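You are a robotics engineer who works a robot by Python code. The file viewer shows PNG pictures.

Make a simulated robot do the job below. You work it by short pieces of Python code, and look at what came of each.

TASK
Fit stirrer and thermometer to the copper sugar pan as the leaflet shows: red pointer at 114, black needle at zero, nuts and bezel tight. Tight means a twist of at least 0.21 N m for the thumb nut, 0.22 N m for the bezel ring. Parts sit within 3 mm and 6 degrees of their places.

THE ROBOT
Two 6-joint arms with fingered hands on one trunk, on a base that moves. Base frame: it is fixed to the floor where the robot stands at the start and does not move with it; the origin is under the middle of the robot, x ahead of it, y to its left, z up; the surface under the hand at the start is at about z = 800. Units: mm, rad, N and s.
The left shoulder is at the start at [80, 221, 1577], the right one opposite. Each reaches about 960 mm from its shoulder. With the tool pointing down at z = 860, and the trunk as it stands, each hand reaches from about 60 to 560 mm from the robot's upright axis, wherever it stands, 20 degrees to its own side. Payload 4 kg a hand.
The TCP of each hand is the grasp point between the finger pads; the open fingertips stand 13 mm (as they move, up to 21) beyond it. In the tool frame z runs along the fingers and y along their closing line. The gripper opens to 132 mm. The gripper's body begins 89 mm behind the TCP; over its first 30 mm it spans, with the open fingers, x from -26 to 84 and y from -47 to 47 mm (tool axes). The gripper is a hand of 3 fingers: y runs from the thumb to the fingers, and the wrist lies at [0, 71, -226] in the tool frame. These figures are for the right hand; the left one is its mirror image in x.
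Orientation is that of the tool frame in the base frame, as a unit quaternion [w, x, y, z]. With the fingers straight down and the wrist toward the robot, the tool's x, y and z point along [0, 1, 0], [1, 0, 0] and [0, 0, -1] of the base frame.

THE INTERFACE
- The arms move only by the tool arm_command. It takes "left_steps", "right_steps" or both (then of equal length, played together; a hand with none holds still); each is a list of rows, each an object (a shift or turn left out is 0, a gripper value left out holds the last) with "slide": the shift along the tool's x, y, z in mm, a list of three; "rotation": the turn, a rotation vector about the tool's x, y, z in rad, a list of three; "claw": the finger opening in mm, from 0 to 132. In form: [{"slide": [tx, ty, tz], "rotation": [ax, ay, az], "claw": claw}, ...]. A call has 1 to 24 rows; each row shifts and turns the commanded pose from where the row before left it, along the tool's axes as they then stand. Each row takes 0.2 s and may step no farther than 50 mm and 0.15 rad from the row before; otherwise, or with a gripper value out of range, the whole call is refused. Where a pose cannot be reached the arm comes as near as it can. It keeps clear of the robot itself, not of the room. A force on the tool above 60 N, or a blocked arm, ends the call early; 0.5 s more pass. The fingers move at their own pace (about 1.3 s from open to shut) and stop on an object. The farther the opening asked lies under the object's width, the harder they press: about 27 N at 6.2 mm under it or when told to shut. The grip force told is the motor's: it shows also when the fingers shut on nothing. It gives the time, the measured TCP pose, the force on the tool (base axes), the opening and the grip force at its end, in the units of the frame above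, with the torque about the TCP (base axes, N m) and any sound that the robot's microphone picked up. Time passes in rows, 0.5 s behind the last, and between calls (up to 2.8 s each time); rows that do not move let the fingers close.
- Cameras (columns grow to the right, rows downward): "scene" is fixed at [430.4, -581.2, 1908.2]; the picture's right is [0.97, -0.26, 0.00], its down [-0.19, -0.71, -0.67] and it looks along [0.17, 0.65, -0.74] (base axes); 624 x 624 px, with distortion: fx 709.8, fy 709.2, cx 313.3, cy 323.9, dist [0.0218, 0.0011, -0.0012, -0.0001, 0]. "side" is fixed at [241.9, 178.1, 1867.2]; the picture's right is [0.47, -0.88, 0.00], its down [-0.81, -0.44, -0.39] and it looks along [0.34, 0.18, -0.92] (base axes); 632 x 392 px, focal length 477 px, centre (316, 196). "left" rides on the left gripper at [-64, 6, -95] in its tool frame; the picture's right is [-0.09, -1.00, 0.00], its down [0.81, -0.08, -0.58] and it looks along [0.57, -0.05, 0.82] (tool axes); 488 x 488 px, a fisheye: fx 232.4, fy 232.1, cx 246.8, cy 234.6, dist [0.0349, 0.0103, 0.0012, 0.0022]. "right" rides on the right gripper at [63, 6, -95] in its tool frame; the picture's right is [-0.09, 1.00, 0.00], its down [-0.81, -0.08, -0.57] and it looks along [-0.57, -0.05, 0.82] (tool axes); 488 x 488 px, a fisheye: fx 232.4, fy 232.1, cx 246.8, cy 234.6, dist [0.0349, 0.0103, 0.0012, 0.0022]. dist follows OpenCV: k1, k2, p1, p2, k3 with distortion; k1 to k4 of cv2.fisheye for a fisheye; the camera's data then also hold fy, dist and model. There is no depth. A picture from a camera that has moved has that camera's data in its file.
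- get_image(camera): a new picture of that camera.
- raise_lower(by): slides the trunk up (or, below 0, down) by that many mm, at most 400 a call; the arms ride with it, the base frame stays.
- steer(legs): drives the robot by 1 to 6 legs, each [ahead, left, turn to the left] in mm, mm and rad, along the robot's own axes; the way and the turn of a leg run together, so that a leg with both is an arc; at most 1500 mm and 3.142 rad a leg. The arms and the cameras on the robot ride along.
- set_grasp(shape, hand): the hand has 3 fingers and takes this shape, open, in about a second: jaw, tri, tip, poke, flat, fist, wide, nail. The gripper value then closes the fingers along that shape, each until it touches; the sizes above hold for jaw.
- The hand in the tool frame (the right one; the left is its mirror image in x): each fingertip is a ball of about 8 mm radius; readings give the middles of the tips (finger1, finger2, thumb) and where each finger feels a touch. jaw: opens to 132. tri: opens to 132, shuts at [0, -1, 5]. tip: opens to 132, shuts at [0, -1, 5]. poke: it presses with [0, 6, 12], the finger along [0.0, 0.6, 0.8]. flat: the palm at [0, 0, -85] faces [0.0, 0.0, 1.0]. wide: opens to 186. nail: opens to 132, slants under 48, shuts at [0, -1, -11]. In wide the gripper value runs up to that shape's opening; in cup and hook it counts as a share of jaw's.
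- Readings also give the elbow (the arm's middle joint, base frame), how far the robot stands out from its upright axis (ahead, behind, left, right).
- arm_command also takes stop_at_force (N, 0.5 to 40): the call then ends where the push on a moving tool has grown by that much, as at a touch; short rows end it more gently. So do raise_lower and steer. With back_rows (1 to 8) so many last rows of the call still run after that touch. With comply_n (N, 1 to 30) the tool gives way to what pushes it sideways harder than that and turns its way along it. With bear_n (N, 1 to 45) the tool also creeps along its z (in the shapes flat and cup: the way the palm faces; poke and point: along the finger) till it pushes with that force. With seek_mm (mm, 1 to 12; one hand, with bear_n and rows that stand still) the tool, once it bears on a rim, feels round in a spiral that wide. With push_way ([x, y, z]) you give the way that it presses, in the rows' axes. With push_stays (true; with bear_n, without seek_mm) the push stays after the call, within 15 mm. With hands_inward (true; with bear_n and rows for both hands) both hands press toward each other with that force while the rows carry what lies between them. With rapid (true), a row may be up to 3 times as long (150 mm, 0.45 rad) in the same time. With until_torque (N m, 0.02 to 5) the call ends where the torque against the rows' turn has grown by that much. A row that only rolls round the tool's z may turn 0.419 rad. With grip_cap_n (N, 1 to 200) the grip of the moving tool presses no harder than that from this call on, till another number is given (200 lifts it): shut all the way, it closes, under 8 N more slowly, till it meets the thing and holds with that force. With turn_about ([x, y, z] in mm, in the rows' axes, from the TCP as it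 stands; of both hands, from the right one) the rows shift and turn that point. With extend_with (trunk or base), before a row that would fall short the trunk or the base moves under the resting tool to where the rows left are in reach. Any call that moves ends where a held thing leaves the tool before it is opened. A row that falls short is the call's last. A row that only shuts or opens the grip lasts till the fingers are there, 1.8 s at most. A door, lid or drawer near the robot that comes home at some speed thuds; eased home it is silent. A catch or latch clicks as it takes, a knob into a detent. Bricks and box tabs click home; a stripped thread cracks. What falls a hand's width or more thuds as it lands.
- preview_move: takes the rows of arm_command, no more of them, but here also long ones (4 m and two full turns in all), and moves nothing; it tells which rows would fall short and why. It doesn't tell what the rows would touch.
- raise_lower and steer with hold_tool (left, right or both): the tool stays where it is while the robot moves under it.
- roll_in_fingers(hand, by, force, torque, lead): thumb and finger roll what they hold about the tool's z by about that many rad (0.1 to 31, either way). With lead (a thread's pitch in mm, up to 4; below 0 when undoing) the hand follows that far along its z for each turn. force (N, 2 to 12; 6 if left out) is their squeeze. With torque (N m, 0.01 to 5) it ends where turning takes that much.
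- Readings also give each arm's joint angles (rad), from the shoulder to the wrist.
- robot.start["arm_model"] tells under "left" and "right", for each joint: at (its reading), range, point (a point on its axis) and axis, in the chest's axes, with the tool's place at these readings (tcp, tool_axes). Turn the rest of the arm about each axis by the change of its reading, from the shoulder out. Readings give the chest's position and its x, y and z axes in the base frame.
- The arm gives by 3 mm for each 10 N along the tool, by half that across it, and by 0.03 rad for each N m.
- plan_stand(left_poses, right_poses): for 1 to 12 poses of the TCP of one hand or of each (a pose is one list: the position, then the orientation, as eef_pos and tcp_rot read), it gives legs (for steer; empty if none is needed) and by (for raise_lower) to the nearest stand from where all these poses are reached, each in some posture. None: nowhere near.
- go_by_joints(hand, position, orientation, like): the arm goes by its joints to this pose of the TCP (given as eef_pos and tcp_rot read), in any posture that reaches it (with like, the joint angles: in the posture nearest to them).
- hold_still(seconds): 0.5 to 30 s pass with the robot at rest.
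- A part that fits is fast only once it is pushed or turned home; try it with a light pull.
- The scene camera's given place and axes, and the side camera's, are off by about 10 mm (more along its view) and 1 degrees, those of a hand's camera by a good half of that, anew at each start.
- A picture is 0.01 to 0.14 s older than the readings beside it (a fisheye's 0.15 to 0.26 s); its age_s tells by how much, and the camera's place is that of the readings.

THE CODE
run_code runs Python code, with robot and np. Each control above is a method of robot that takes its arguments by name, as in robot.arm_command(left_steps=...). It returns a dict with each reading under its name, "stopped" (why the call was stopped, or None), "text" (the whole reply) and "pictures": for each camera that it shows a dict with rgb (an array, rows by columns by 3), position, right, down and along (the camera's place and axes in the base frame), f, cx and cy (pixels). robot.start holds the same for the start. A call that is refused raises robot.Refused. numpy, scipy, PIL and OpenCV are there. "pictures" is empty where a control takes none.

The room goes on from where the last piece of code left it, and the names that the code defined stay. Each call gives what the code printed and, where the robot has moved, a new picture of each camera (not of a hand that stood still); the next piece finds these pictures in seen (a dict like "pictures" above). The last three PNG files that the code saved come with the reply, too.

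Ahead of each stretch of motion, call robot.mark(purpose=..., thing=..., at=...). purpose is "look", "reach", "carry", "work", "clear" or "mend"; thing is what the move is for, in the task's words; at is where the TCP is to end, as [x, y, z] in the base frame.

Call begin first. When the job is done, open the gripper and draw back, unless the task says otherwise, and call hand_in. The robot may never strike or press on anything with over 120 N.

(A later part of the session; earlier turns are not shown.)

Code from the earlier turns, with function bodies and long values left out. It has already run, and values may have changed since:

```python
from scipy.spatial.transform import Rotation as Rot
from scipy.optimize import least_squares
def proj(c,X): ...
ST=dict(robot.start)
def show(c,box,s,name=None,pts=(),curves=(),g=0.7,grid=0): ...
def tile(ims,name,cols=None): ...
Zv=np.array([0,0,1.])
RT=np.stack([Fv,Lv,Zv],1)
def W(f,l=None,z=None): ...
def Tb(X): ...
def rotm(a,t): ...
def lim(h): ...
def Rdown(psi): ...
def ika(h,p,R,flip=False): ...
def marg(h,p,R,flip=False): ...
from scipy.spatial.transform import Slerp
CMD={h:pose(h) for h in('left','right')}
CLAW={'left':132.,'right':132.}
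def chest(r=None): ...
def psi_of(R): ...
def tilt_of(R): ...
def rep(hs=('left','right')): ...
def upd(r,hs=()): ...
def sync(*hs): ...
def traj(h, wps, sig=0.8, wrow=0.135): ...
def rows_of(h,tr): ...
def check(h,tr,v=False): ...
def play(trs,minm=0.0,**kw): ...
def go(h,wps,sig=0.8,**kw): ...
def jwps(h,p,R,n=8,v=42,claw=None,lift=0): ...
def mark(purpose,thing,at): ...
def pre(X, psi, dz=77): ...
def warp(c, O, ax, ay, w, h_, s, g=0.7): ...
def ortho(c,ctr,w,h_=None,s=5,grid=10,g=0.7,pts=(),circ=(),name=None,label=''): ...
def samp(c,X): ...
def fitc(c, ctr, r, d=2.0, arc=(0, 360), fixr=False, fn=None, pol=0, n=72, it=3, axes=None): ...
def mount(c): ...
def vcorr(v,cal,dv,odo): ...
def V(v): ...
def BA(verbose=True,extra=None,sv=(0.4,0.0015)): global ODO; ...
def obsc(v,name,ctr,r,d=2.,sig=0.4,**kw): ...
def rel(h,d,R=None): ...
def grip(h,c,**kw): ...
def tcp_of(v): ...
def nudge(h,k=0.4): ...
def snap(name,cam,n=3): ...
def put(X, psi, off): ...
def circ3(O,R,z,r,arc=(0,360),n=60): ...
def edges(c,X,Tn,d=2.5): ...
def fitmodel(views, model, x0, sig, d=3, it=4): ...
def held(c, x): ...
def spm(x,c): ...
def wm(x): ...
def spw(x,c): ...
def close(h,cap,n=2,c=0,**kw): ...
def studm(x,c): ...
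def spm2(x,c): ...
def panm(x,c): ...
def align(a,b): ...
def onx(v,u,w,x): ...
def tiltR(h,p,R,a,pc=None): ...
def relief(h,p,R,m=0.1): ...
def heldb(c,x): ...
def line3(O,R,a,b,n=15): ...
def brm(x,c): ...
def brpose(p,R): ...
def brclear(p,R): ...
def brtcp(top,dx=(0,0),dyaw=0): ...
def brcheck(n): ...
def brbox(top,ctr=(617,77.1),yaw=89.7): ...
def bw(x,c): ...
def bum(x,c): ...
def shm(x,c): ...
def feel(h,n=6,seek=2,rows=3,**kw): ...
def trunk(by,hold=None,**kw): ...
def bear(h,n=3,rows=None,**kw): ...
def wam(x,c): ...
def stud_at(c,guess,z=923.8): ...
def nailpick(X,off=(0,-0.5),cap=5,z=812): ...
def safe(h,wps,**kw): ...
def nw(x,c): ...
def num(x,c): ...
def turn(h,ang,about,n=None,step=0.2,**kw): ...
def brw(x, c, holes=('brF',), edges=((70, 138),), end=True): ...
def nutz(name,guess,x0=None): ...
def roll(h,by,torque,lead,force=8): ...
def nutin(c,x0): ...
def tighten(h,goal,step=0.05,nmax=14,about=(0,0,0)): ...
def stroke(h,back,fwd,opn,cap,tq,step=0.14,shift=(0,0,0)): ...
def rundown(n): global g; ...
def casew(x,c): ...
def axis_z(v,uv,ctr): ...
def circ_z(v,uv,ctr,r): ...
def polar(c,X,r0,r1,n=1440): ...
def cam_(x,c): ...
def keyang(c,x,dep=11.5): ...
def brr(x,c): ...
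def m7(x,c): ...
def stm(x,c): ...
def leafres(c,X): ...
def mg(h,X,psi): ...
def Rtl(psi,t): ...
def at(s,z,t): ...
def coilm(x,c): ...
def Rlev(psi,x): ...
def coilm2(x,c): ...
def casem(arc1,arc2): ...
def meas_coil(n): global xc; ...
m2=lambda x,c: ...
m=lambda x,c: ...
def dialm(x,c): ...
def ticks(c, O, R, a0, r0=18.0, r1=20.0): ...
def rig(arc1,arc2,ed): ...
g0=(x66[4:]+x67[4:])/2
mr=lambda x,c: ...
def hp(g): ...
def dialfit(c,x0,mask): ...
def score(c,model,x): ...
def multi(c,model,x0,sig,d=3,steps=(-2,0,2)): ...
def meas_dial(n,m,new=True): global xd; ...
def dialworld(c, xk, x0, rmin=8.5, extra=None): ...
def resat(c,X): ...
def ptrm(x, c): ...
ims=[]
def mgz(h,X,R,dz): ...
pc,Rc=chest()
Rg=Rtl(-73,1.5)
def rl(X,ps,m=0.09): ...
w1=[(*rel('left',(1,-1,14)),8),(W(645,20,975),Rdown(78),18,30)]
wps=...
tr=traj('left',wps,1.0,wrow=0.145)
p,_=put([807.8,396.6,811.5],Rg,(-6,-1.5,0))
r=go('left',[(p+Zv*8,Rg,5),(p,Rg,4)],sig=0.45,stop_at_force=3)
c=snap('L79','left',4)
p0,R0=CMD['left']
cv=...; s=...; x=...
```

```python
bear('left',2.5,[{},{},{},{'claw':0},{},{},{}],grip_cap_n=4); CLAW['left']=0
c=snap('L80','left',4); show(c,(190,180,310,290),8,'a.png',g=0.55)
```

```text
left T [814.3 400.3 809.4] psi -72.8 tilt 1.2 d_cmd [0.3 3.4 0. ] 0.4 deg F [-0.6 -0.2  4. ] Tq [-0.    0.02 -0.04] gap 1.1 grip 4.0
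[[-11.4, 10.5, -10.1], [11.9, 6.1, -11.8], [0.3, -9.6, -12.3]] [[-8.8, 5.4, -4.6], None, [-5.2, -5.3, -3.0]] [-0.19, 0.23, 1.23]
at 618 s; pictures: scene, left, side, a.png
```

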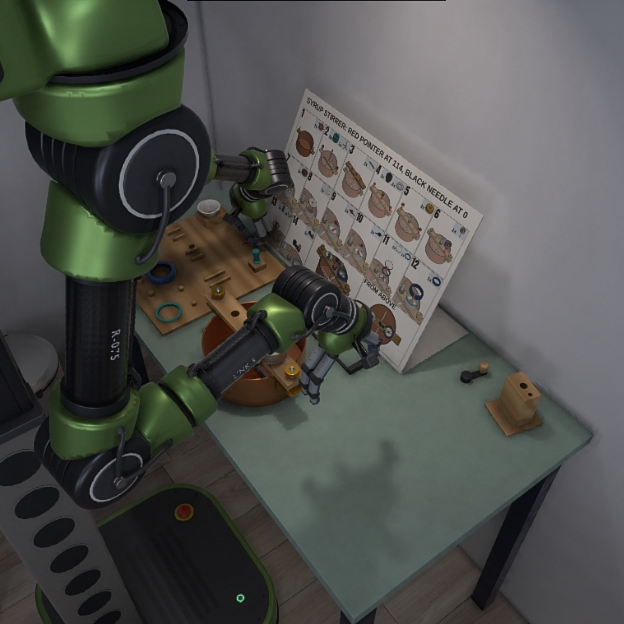

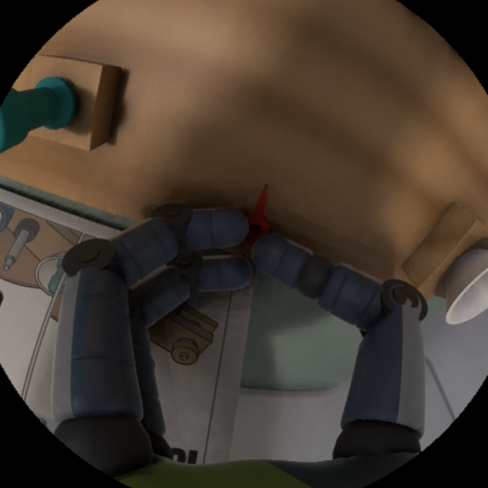

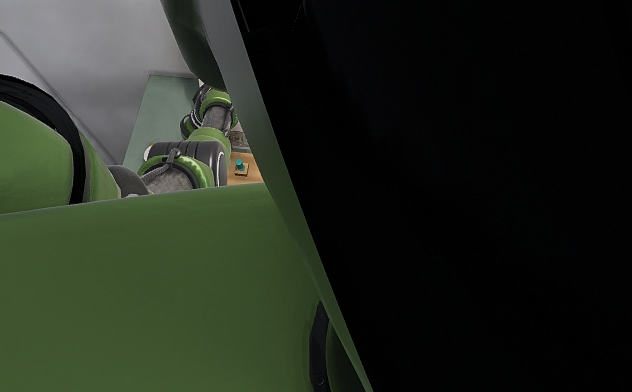

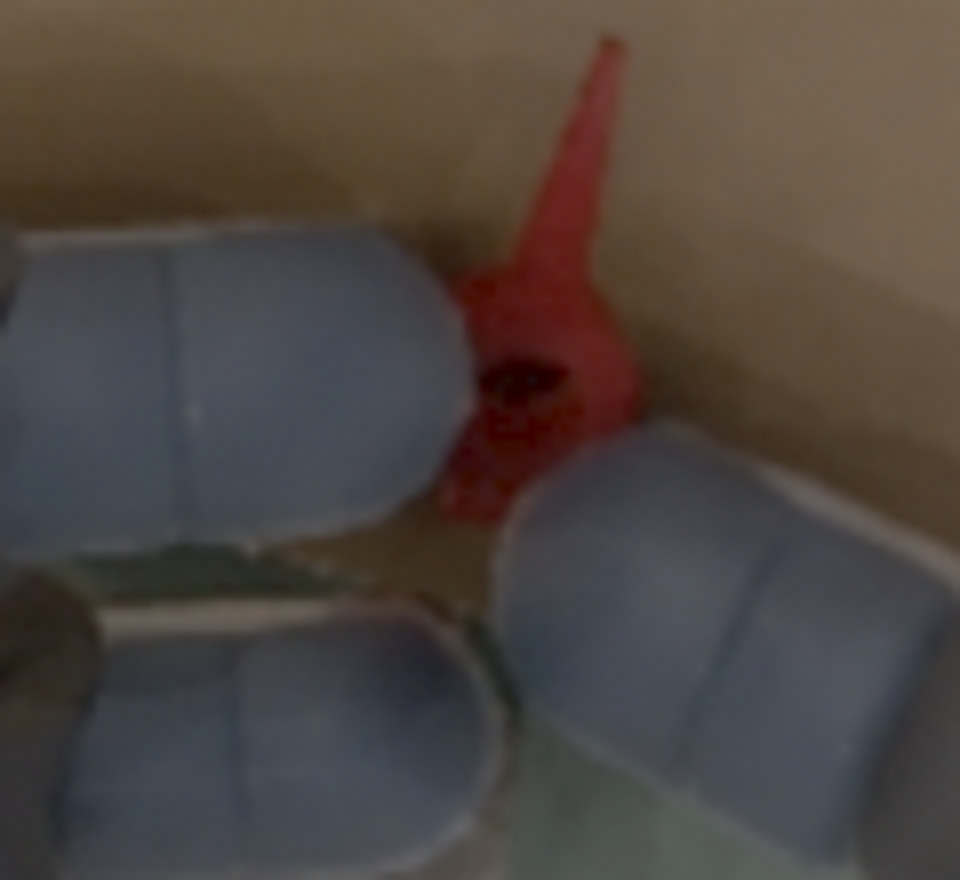

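```python
mark('carry','red pointer',W(617,14,930))
r=go('left',[(*rel('left',(0,0,8)),3),(*rel('left',(-6,0,20)),7)],sig=0.45); print(ST['left_fingertips'],r.get('left_touch'))
c=snap('L81','left',4); show(c,(190,180,310,290),8,'a.png',g=0.5)
```

```text
left T [807.5 399.4 827.4] psi -72.8 tilt 1.2 d_cmd [-0.5  2.5 -2. ] 0.5 deg F [0.1 0.4 0.9] Tq [-0.    0.02  0.  ] gap 0.3 grip 4.4
[[-11.4, 10.5, -10.1], [11.9, 6.1, -11.8], [0.3, -9.6, -12.3]] [[-9.6, 5.2, -4.4], None, [-4.8, -5.6, -2.4]]
at 619 s; pictures: scene, left, side, a.png
```

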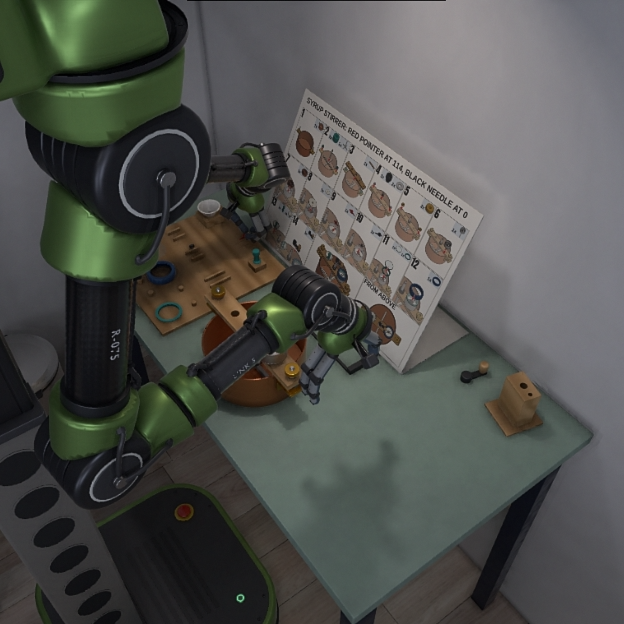

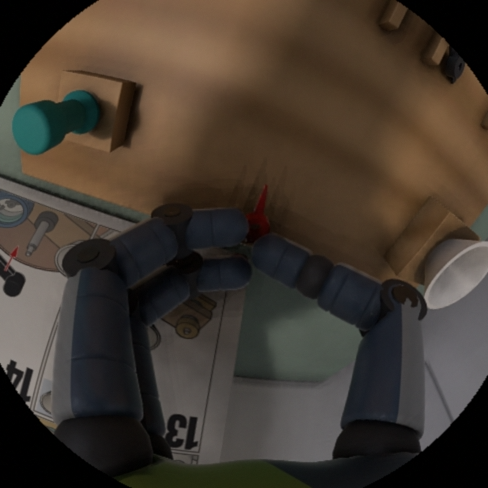

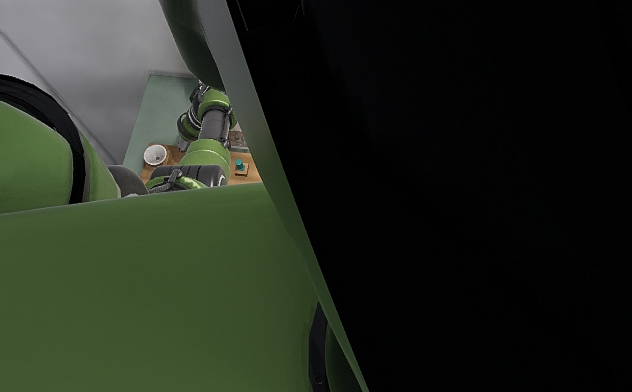

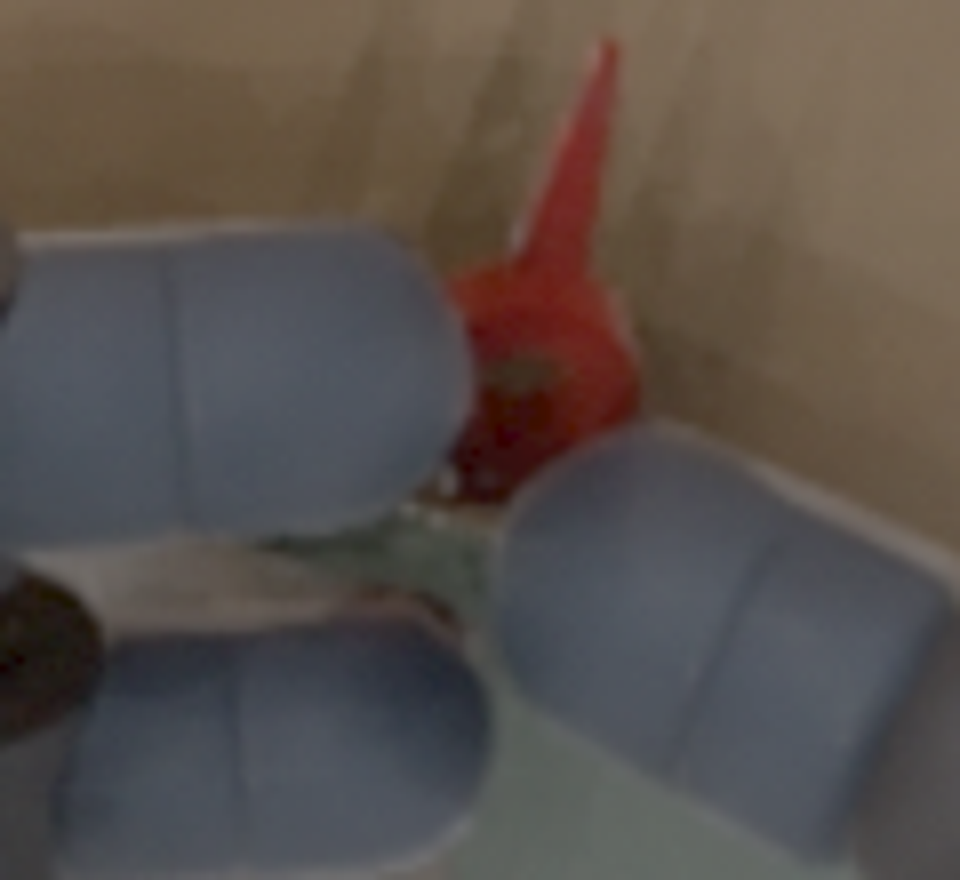

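```python
CMD['left']=(CMD['left'][0]+W(-0.5,2.0,-2.0),CMD['left'][1])
trunk(29); pc,Rc=chest()
def rl(X,ps,m=0.08): R=relief('left',W(X),Rdown(ps),m); return (W(X),R)
xp=np.array([-5.8,-1.3,-0.6])
Rp=relief('left',W(617,14,945),Rdown(12),0.05); print('place tilt',tilt_of(Rp)); p,_=put([617.5,14.5,948],Rp,xp)
wps=[(*rl((785,380,870),-60),18),(*rl((755,300,878),-25),28),(*rl((735,200,900),0),32),(*rl((705,90,935),12),32),(*rl((655,25,952),12),25),(p+Zv*2,Rp,10),(p,Rp,5)]
print([round(tilt_of(w[1])) for w in wps]); tr=traj('left',wps,1.0); print(len(tr),check('left',tr))
r=safe('left',wps,sig=1.0); print(ST['left_fingertips'],r.get('left_touch'))
c=snap('L82','left',4); cr=snap('R42','right',4); show(c,(180,150,330,290),7,'a.png',g=0.5); show(cr,(250,260,340,350),11,'b.png',g=0.7)
```

```text
trunk 27.199999999999818 1584.6
left T [806.4 399.7 856.9] psi -72.8 tilt 1.2 d_cmd [-1.1  0.8  2.3] 0.4 deg F [0.3 0.3 0.2] Tq [ 0.02 -0.01  0.02] gap 0.3 grip 4.5
right T [ 648.4 -149.7 1013.1] psi 177.7 tilt 0.1 d_cmd [-1.6  0.3  0.9] 0.3 deg F [-0.7  0.2  1. ] Tq [-0.03  0.01  0.  ] gap 110.0 grip 0.0
place tilt 4.999999999999992
[0, 0, 13, 13, 11, 5, 5]
24 0.036836670747598
left T [618.1  20.9 949.6] psi 12.3 tilt 5.6 d_cmd [0.5 0.5 2.5] 0.7 deg F [ 0.9 -0.1  0.1] Tq [-0.03 -0.02 -0.03] gap 0.1 grip 3.0
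[[-11.8, 9.0, -10.5], [12.1, 5.9, -10.9], [0.3, -9.6, -12.3]] [[-9.8, 3.3, -4.0], None, [-4.3, -7.1, -1.5]]
at 625 s; pictures: scene, right, left, side, a.png, b.png
```

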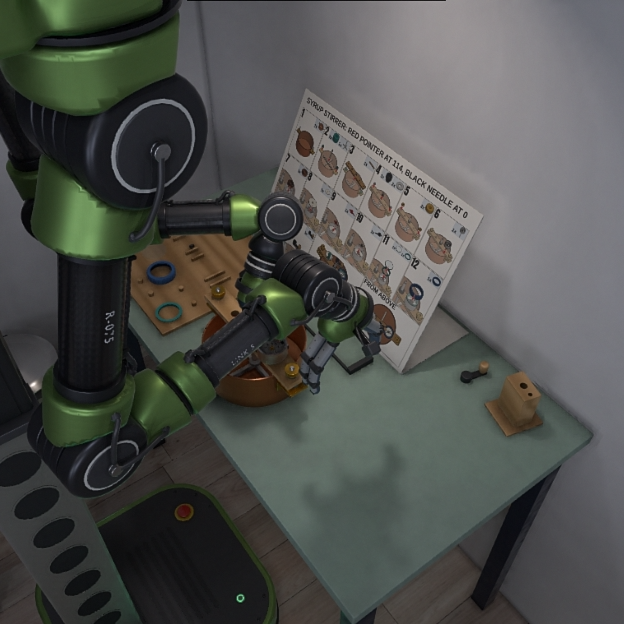

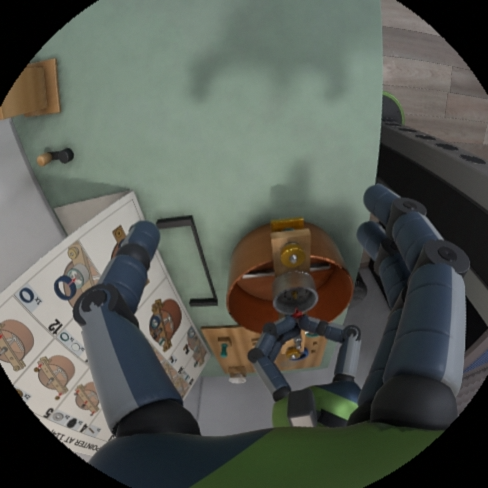

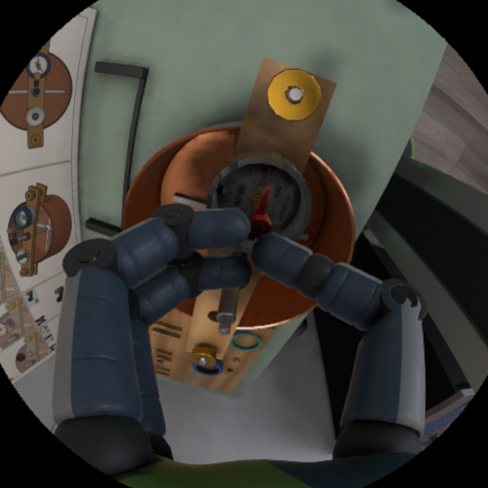

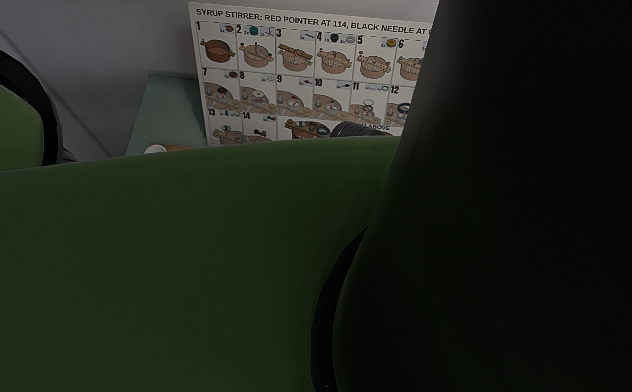

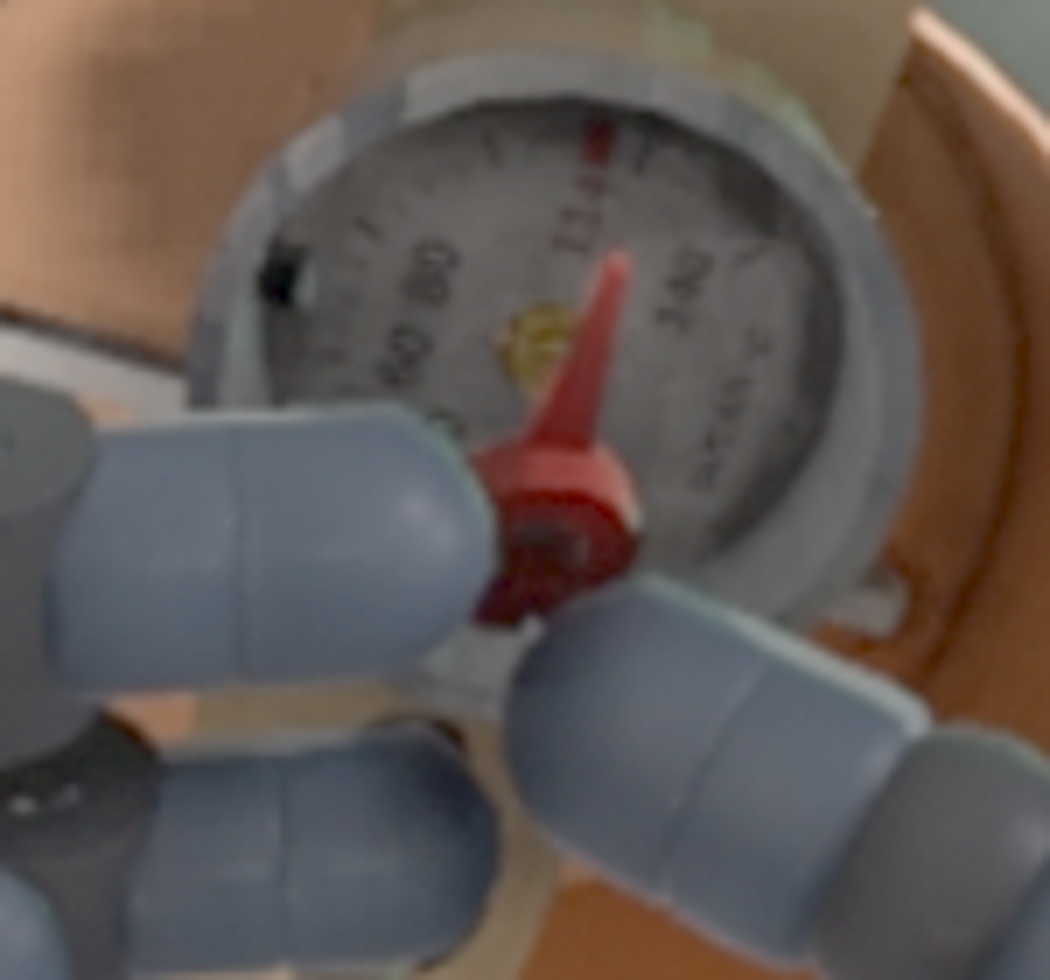

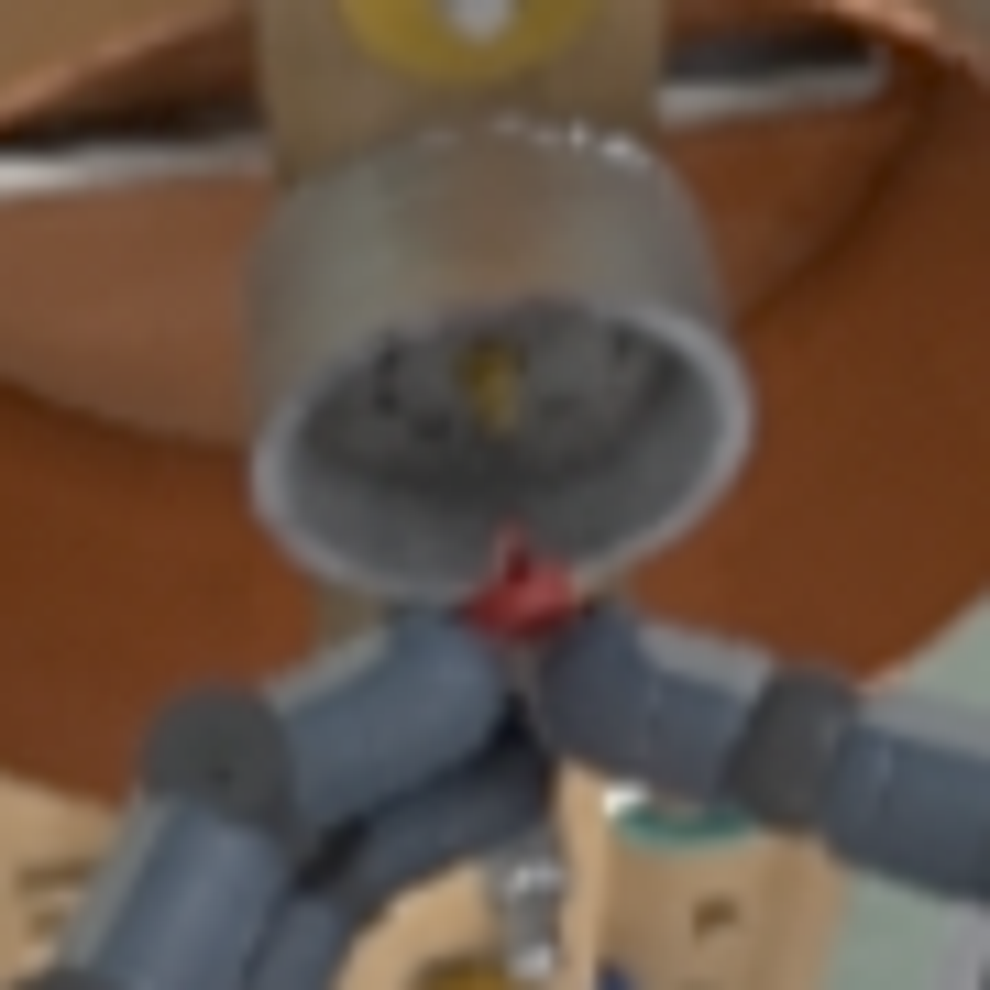

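```python
def pframe(c,x):
    # hub bottom centre in tool, tilt about tool x,y, blade angle beta; frame z points down
    p,R=c['tool']; return p+R@x[:3],R@Rot.from_rotvec(np.radians([x[3],x[4],0])).as_matrix()@rotm(Zv,np.radians(x[5]))
def pcurves(c,O,R,H=4.3,r=6.15,rh=2.93,L=20.6):
    out=[circ3(O,R,-H,r,n=36)[0],circ3(O,R,-H,rh,n=18)[0],circ3(O,R,0,r,n=36)[0],line3(O,R,(6,2.0,-.8),(L,.6,-.8),10)[0],line3(O,R,(6,-2.0,-.8),(L,-.6,-.8),10)[0],line3(O,R,(-10.5,-1.8,-1.2),(-10.5,1.8,-1.2),4)[0]]
    return [proj(c,a) for a in out]
def pheld(x,c):
    O,R=pframe(c,x); return [circ3(O,R,-4.3,6.15,[(-35,100),(165,190)],n=36),circ3(O,R,0,6.15,[(-45,-22),(22,70)],n=36),line3(O,R,(8,1.8,-.8),(19,.7,-.8),10),line3(O,R,(8,-1.8,-.8),(19,-.7,-.8),10),line3(O,R,(20.6,-.3,-.6),(20.6,.3,-.6),3)]
ims=[]; 
for v,g in(('L80',[-5.9,-1.3,-0.3,-1.5,0,186]),('L81',[-5.9,-1.3,0,-1.5,-5,186]),('L82',[-6,-1.3,0,0,-18,188])):
    c=V(v); x,sd,cv=fitmodel([c],pheld,g,[1,1,1,6,8,4],d=2.5,it=5); print(v,x,sd); ims.append(show(c,(228,178,288,254),10,curves=pcurves(c,*pframe(c,x)),g=0.45))
tile(ims,'a.png'); xp=x
c=V('L82'); ED2=[(-72,-35,-22),(-72,-35,22)]
s,xk,sd,cv=multi(c,rig((-200,10),(-200,10),ED2),[617.5,14,932,.5,*g0],[2,2,1.5,.4,.15,.15,.2,.15]); print(s,xk[:4])
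O,R=pframe(c,xp); print('hub',Tb(O),'axis',Tb(-R[:,2]),'blade',Tb(R[:,0]))
cr=V('R42'); xr=fitmodel([cr],casem((-260,60),(-260,60)),[617,15,934],[3,3,3],d=2,it=5)[0]; print(xr)
show(cr,(275,290,320,330),20,'b.png',curves=pcurves(cr,W(xr)+O-W(xk[:3]),R)+[proj(cr,circ3(W(xr),RT,0,28.3,n=48)[0])],g=0.6)
show(c,(200,150,320,260),8,'c.png',curves=cv[0]+[proj(c,circ3(W(xk[:3]),RT,-d,r,n=18)[0]) for d,r in((4.4,1.75),(9.6,2.75),(14,4))],g=0.5)
```

```text
L80 [ -6.65  -2.07  -0.65  -3.46  -1.62 187.22] [0.48 0.19 0.69 2.6  1.68 0.59]
L81 [ -6.14  -1.98   0.36  -5.91  -2.9  187.96] [0.46 0.19 0.67 2.36 1.63 0.6 ]
L82 [ -6.45  -2.36  -0.23  16.41 -14.88 189.47] [0.49 0.22 0.72 2.53 1.14 0.57]
0.6004606789515593 [615.15  13.7  930.93   0.47]
hub [616.62  13.62 947.63] axis [0.16 0.36 0.92] blade [ 0.06 -0.93  0.36]
[616.99  16.63 931.69]
at 625 s; pictures: a.png, b.png, c.png
```

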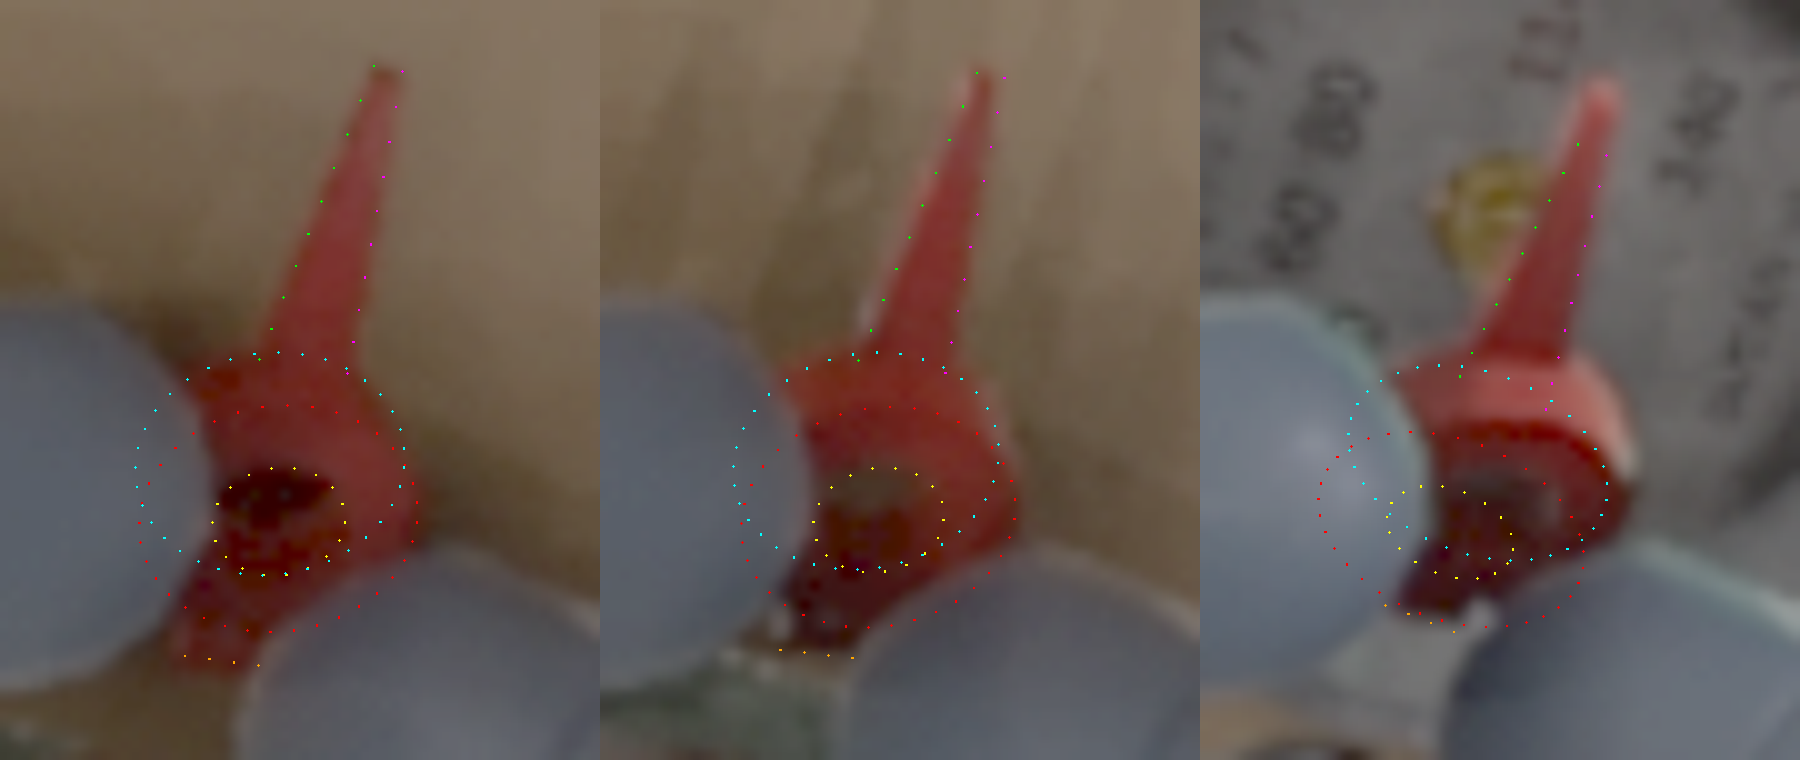

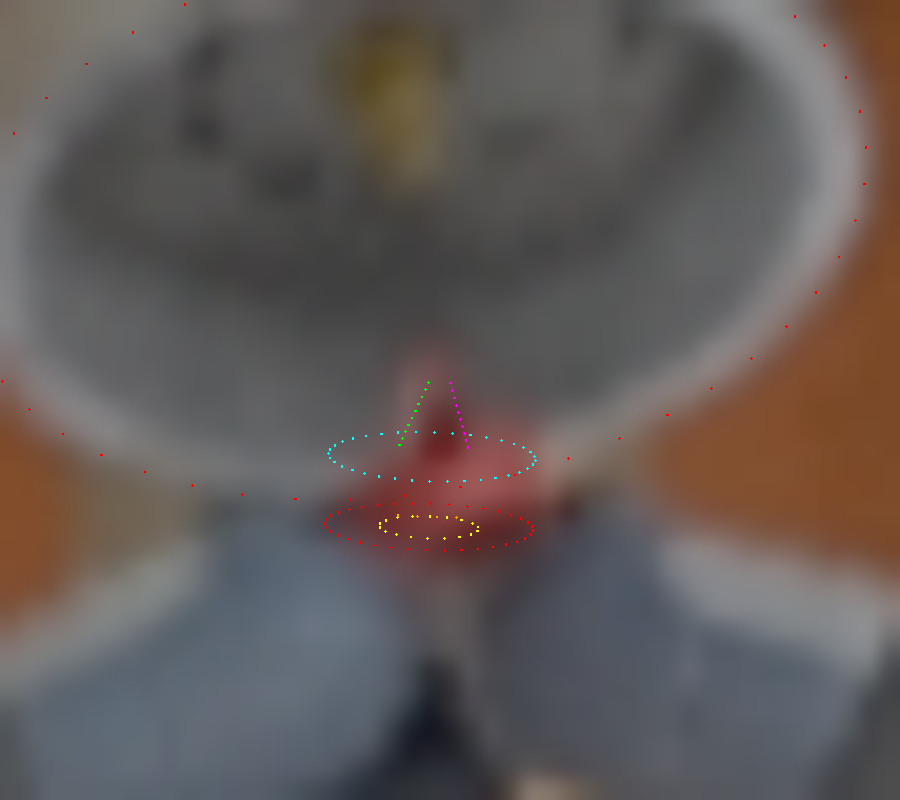

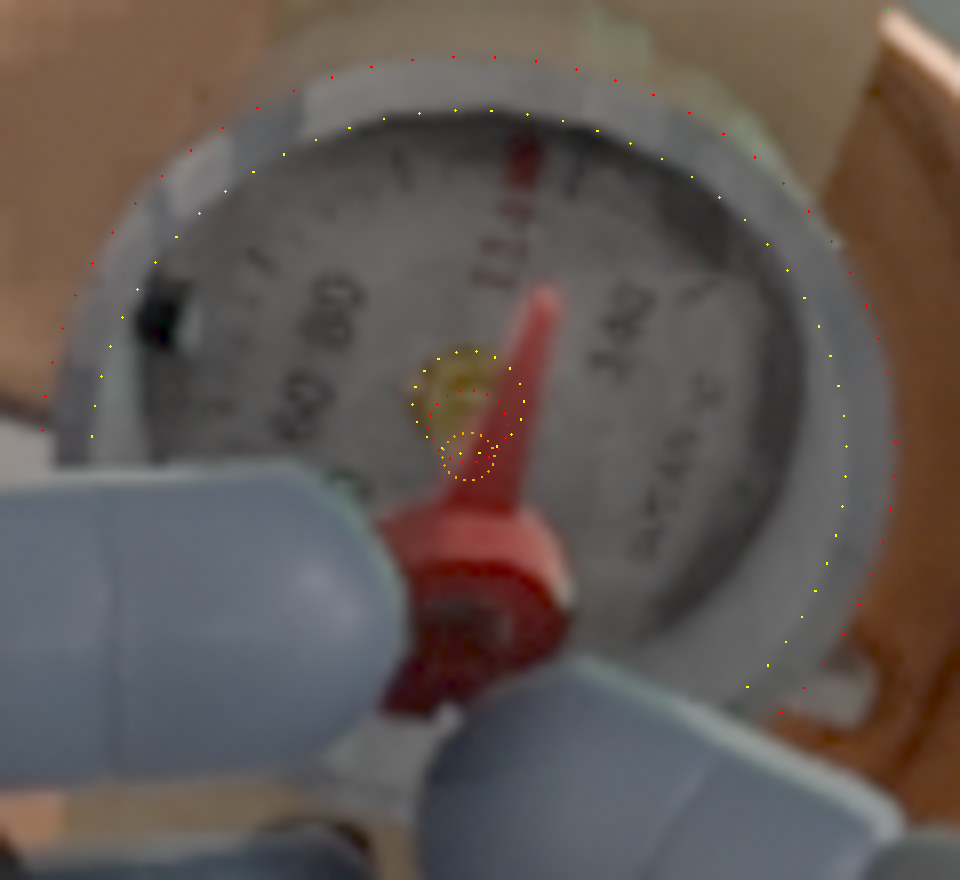

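```python
def pfit(c,cr,xk,P,ptsR,x0,sig):
    def dist(cv,q): 
        return np.linalg.norm(cv-np.array(q),axis=1).min()
    def f(x):
        O,R=pframe(c,x); pj=lambda v:proj(c,O+R@np.array(v,float)); r=[]
        top=proj(c,circ3(O,R,-4.3,6.15,n=720)[0]); bot=proj(c,circ3(O,R,0,6.15,n=720)[0])
        for k,q in P:
            if k=='top': r.append(dist(top,q))
            elif k=='bot': r.append(dist(bot,q))
            else: r+=list(pj(k)-q)
        Or=W(xr)+O-W(xk[:3])
        for k,q in ptsR: r+=list((proj(cr,Or+R@np.array(k,float))-q)*0.8)
        return np.r_[np.array(r)/0.5,(x-x0)/sig]
    s=least_squares(f,x0,x_scale=sig); return s.x,s.fun
g=lambda X,Y:((X+.5)/10-.5+228,(Y+.5)/10-.5+178)
P=[((20.6,0,-.6),g(404,80)),((6.1,0,-1.2),g(319,360)),('top',g(305,423)),('top',g(432,490)),('top',g(380,437)),('top',g(230,432)),((0,0,-4.3),g(293,505)),('bot',g(390,372)),('bot',g(420,415)),('bot',g(205,372)),((-10.5,0,-1.2),g(232,610))]
PR=[((20.6,0,-.6),(295.9,307.0)),((0,0,-2.1),(296.8,314.6))]
xp,res=pfit(c,cr,xk,P,PR,np.array([-6,-2,0,0,-15,188.]),np.array([1.5,1.5,1.5,6,10,5])); print(xp,res.round(1))
O,R=pframe(c,xp); print('hub',Tb(O),'axis',Tb(-R[:,2]),'blade',Tb(R[:,0]))
tile([show(c,(228,178,288,254),10,curves=pcurves(c,O,R),g=0.45),show(cr,(277,295,315,328),20,curves=pcurves(cr,W(xr)+O-W(xk[:3]),R),g=0.6)],'a.png')
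print(mg('left',(617,14,932),Rdown(12)@rotm(np.array([0,1.,0]),np.radians(10))),mg('left',(617,14,932),Rdown(12)),mg('left',(617,14,932),Rdown(12)@rotm(np.array([1.,0,0]),np.radians(-8))))
print(Rot.from_matrix(Rdown(12).T@CMD['left'][1]).as_rotvec(degrees=True))
```

```text
[ -8.47  -2.41  -1.4   -5.33 -13.65 186.  ] [ 0.   1.5 -0.2  0.9  1.8  0.1  1.4  0.5 -0.1  1.7  0.1  0.5  1.1  0.7  0.6  0.5  0.3 -0.2 -1.  -1.6 -0.3 -0.9 -0.9  0.1 -0.4]
hub [616.92  11.71 948.94] axis [-0.2   0.27  0.94] blade [ 0.07 -0.96  0.29]
(np.float64(-0.027092872233366094), array([-0.66,  0.15,  1.34,  0.48, -2.03,  1.04])) (np.float64(0.027728548647988793), array([-0.6 ,  0.06,  1.45,  0.54, -1.98,  0.92])) (np.float64(0.11225730769355824), array([-0.66,  0.  ,  1.55,  0.45, -1.89,  0.95]))
[-2.84 -4.11 -0.  ]
at 625 s; pictures: a.png
```

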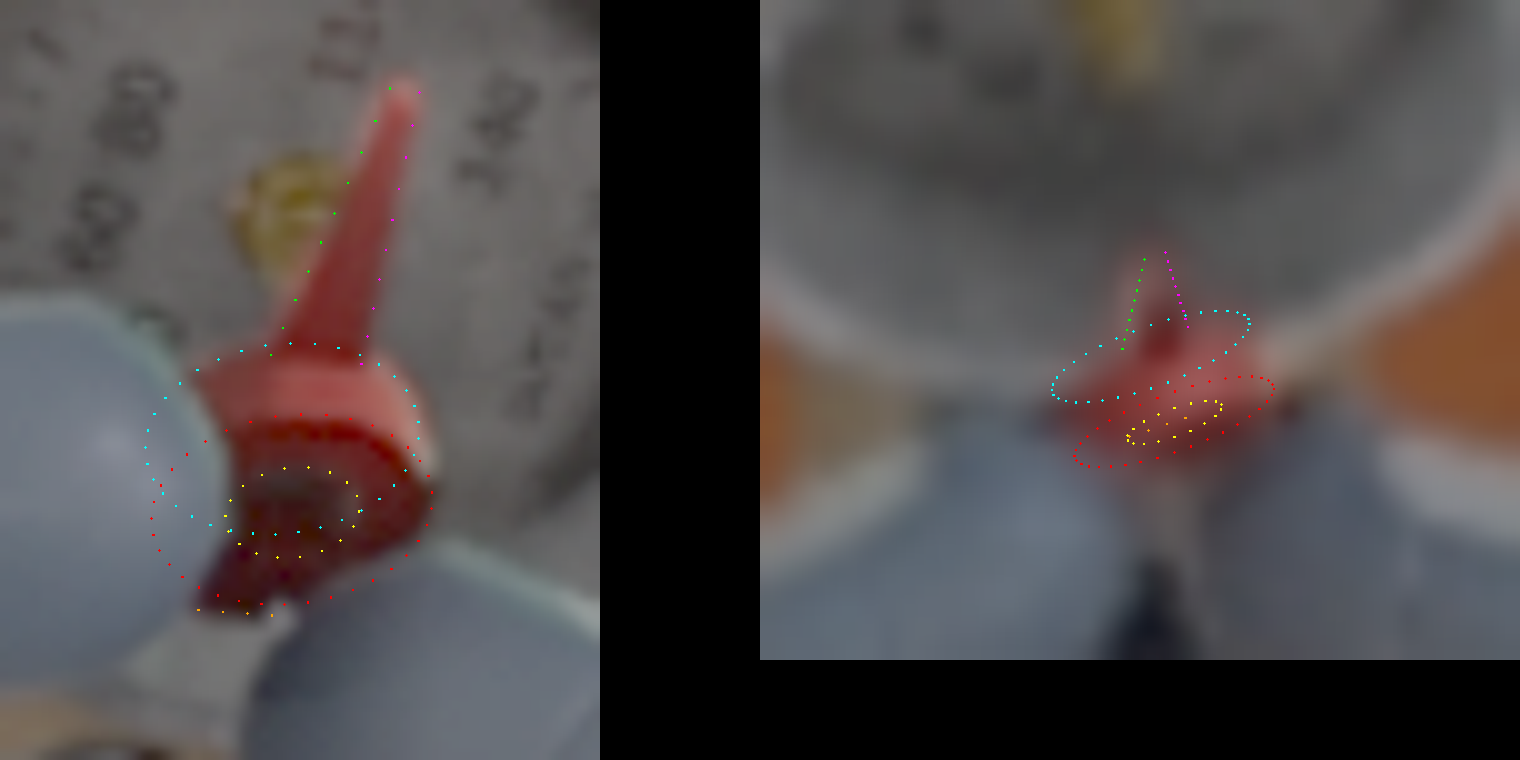

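```python
xp[:3]=(-7.8,-2.2,-0.5)
Rp=Rdown(15.5)@Rot.from_rotvec(np.radians([-3,11.5,0])).as_matrix()
p,_=put([615.5,13.8,932.5],Rp,xp[:3]); Rm=Slerp([0,1],Rot.from_matrix([CMD['left'][1],Rp]))(0.55).as_matrix(); pm,_=put([615.7,13.5,939],Rm,xp[:3])
tr=traj('left',[(pm,Rm,6),(p,Rp,5)],0.45); print(len(tr),check('left',tr))
r=safe('left',[(pm,Rm,6),(p,Rp,5)],sig=0.45); print(ST['left_fingertips'],r.get('left_touch'))
c=snap('L83','left',4); cr=snap('R43','right',4)
s,xk,sd,cv=multi(c,rig((-200,0),(-200,0),ED2),[615.5,14,931,.5,*g0],[2,2,1.5,.4,.15,.15,.2,.15]); print(s,xk[:4])
O,R=pframe(c,xp); print('hub',Tb(O),'axis',Tb(-R[:,2]),'blade',Tb(R[:,0]))
tile([show(c,(228,178,288,254),10,curves=pcurves(c,O,R),g=0.45),show(cr,(274,283,312,321),20,curves=pcurves(cr,W(xr)+O-W(xk[:3]),R),g=0.6)],'a.png')
show(c,(195,160,325,280),8,'c.png',curves=cv[0],g=0.5)
```

```text
4 -0.003603421840765897
[617.  21. 945.] 13 3 0.03 [-0.59  0.01  1.56  0.53 -1.98  0.91]
[616.  21. 940.] 14 5 0.01 [-0.63  0.05  1.5   0.49 -1.99  1.  ]
[616.  22. 935.] 15 10 0.00 [-0.66  0.1   1.42  0.47 -2.01  1.08]
[616.  22. 934.] 15 12 -0.00 [-0.67  0.12  1.39  0.46 -2.01  1.11]
Traceback (most recent call last):
  File "code160", line 6, in <module>
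    r=safe('left',[(pm,Rm,6),(p,Rp,5)],sig=0.45); print(ST['left_fingertips'],r.get('left_touch'))
  File "code68", line 8, in safe
    return play({h:tr},**kw)
  File "code9", line 58, in play
    if m<minm: check(h,trs[h],True); raise Exception('margin %s %.2f'%(h,m))
                                     ^^^^^^^^^^^^^^^^^^^^^^^^^^^^^^^^^^^^^^^
Exception: margin left -0.00
at 625 s; pictures: scene, side
```

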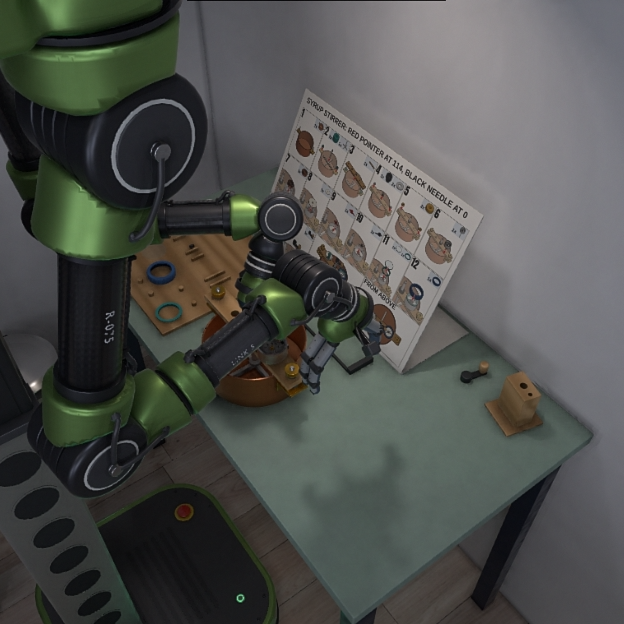

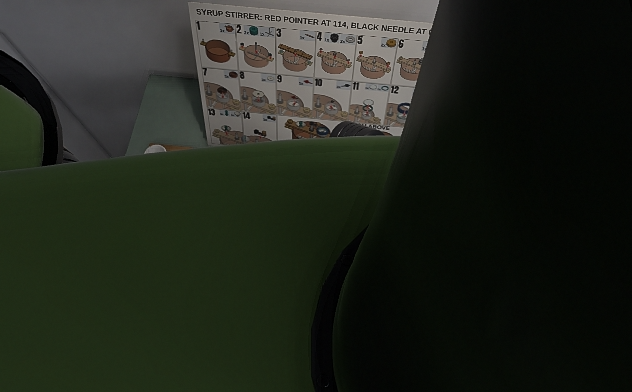

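```python
Rp=Rdown(17)@Rot.from_rotvec(np.radians([-3.3,10.5,0])).as_matrix()
p,_=put([615.5,13.8,932.5],Rp,xp[:3]); Rm=Slerp([0,1],Rot.from_matrix([CMD['left'][1],Rp]))(0.55).as_matrix(); pm,_=put([615.7,13.5,939],Rm,xp[:3])
r=safe('left',[(pm,Rm,6),(p,Rp,5)],sig=0.45); print(ST['left_fingertips'],r.get('left_touch'))
def look_ptr(n,m):
    global c,cr,xk,xr
    c=snap('L%d'%n,'left',4); cr=snap('R%d'%m,'right',4)
    s,xk,sd,cv=multi(c,rig((-200,-10),(-200,-10),ED2),[615.5,14,931,.5,*g0],[2,2,1.5,.4,.15,.15,.2,.15]); print(s,xk[:4])
    xr=fitmodel([cr],casem((-170,-10),(-170,-10)),xr,[1,.5,.5],d=2,it=4)[0]
    O,R=pframe(c,xp); print('hub',Tb(O),'diff',Tb(O)-xk[:3],'axis',Tb(-R[:,2]),'blade',Tb(R[:,0]))
    tile([show(c,(228,178,288,254),10,curves=pcurves(c,O,R),g=0.45),show(cr,(274,283,312,321),20,curves=pcurves(cr,W(xr)+O-W(xk[:3]),R),g=0.6)],'a.png')
    show(c,(195,160,325,280),8,'c.png',curves=cv[0],g=0.5)
look_ptr(83,43)
```

```text
left T [615.6  21.3 936.1] psi 17.0 tilt 10.9 d_cmd [ 0.3 -0.5  2.5] 0.4 deg F [ 1.4 -0.2 -0.5] Tq [-0.02  0.01 -0.03] gap 0.1 grip 3.1
[[-11.8, 9.0, -10.5], [12.1, 5.9, -10.9], [0.3, -9.6, -12.3]] [[-9.7, 4.4, -4.7], None, [-5.3, -7.2, -2.0]]
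0.5238752699093726 [615.52  15.   929.85   0.68]
hub [615.5  13.8 932.5] diff [-0.02 -1.2   2.65] axis [-0.16  0.01  0.99] blade [ 0.17 -0.98  0.04]
at 626 s; pictures: scene, left, side, a.png, c.png
```

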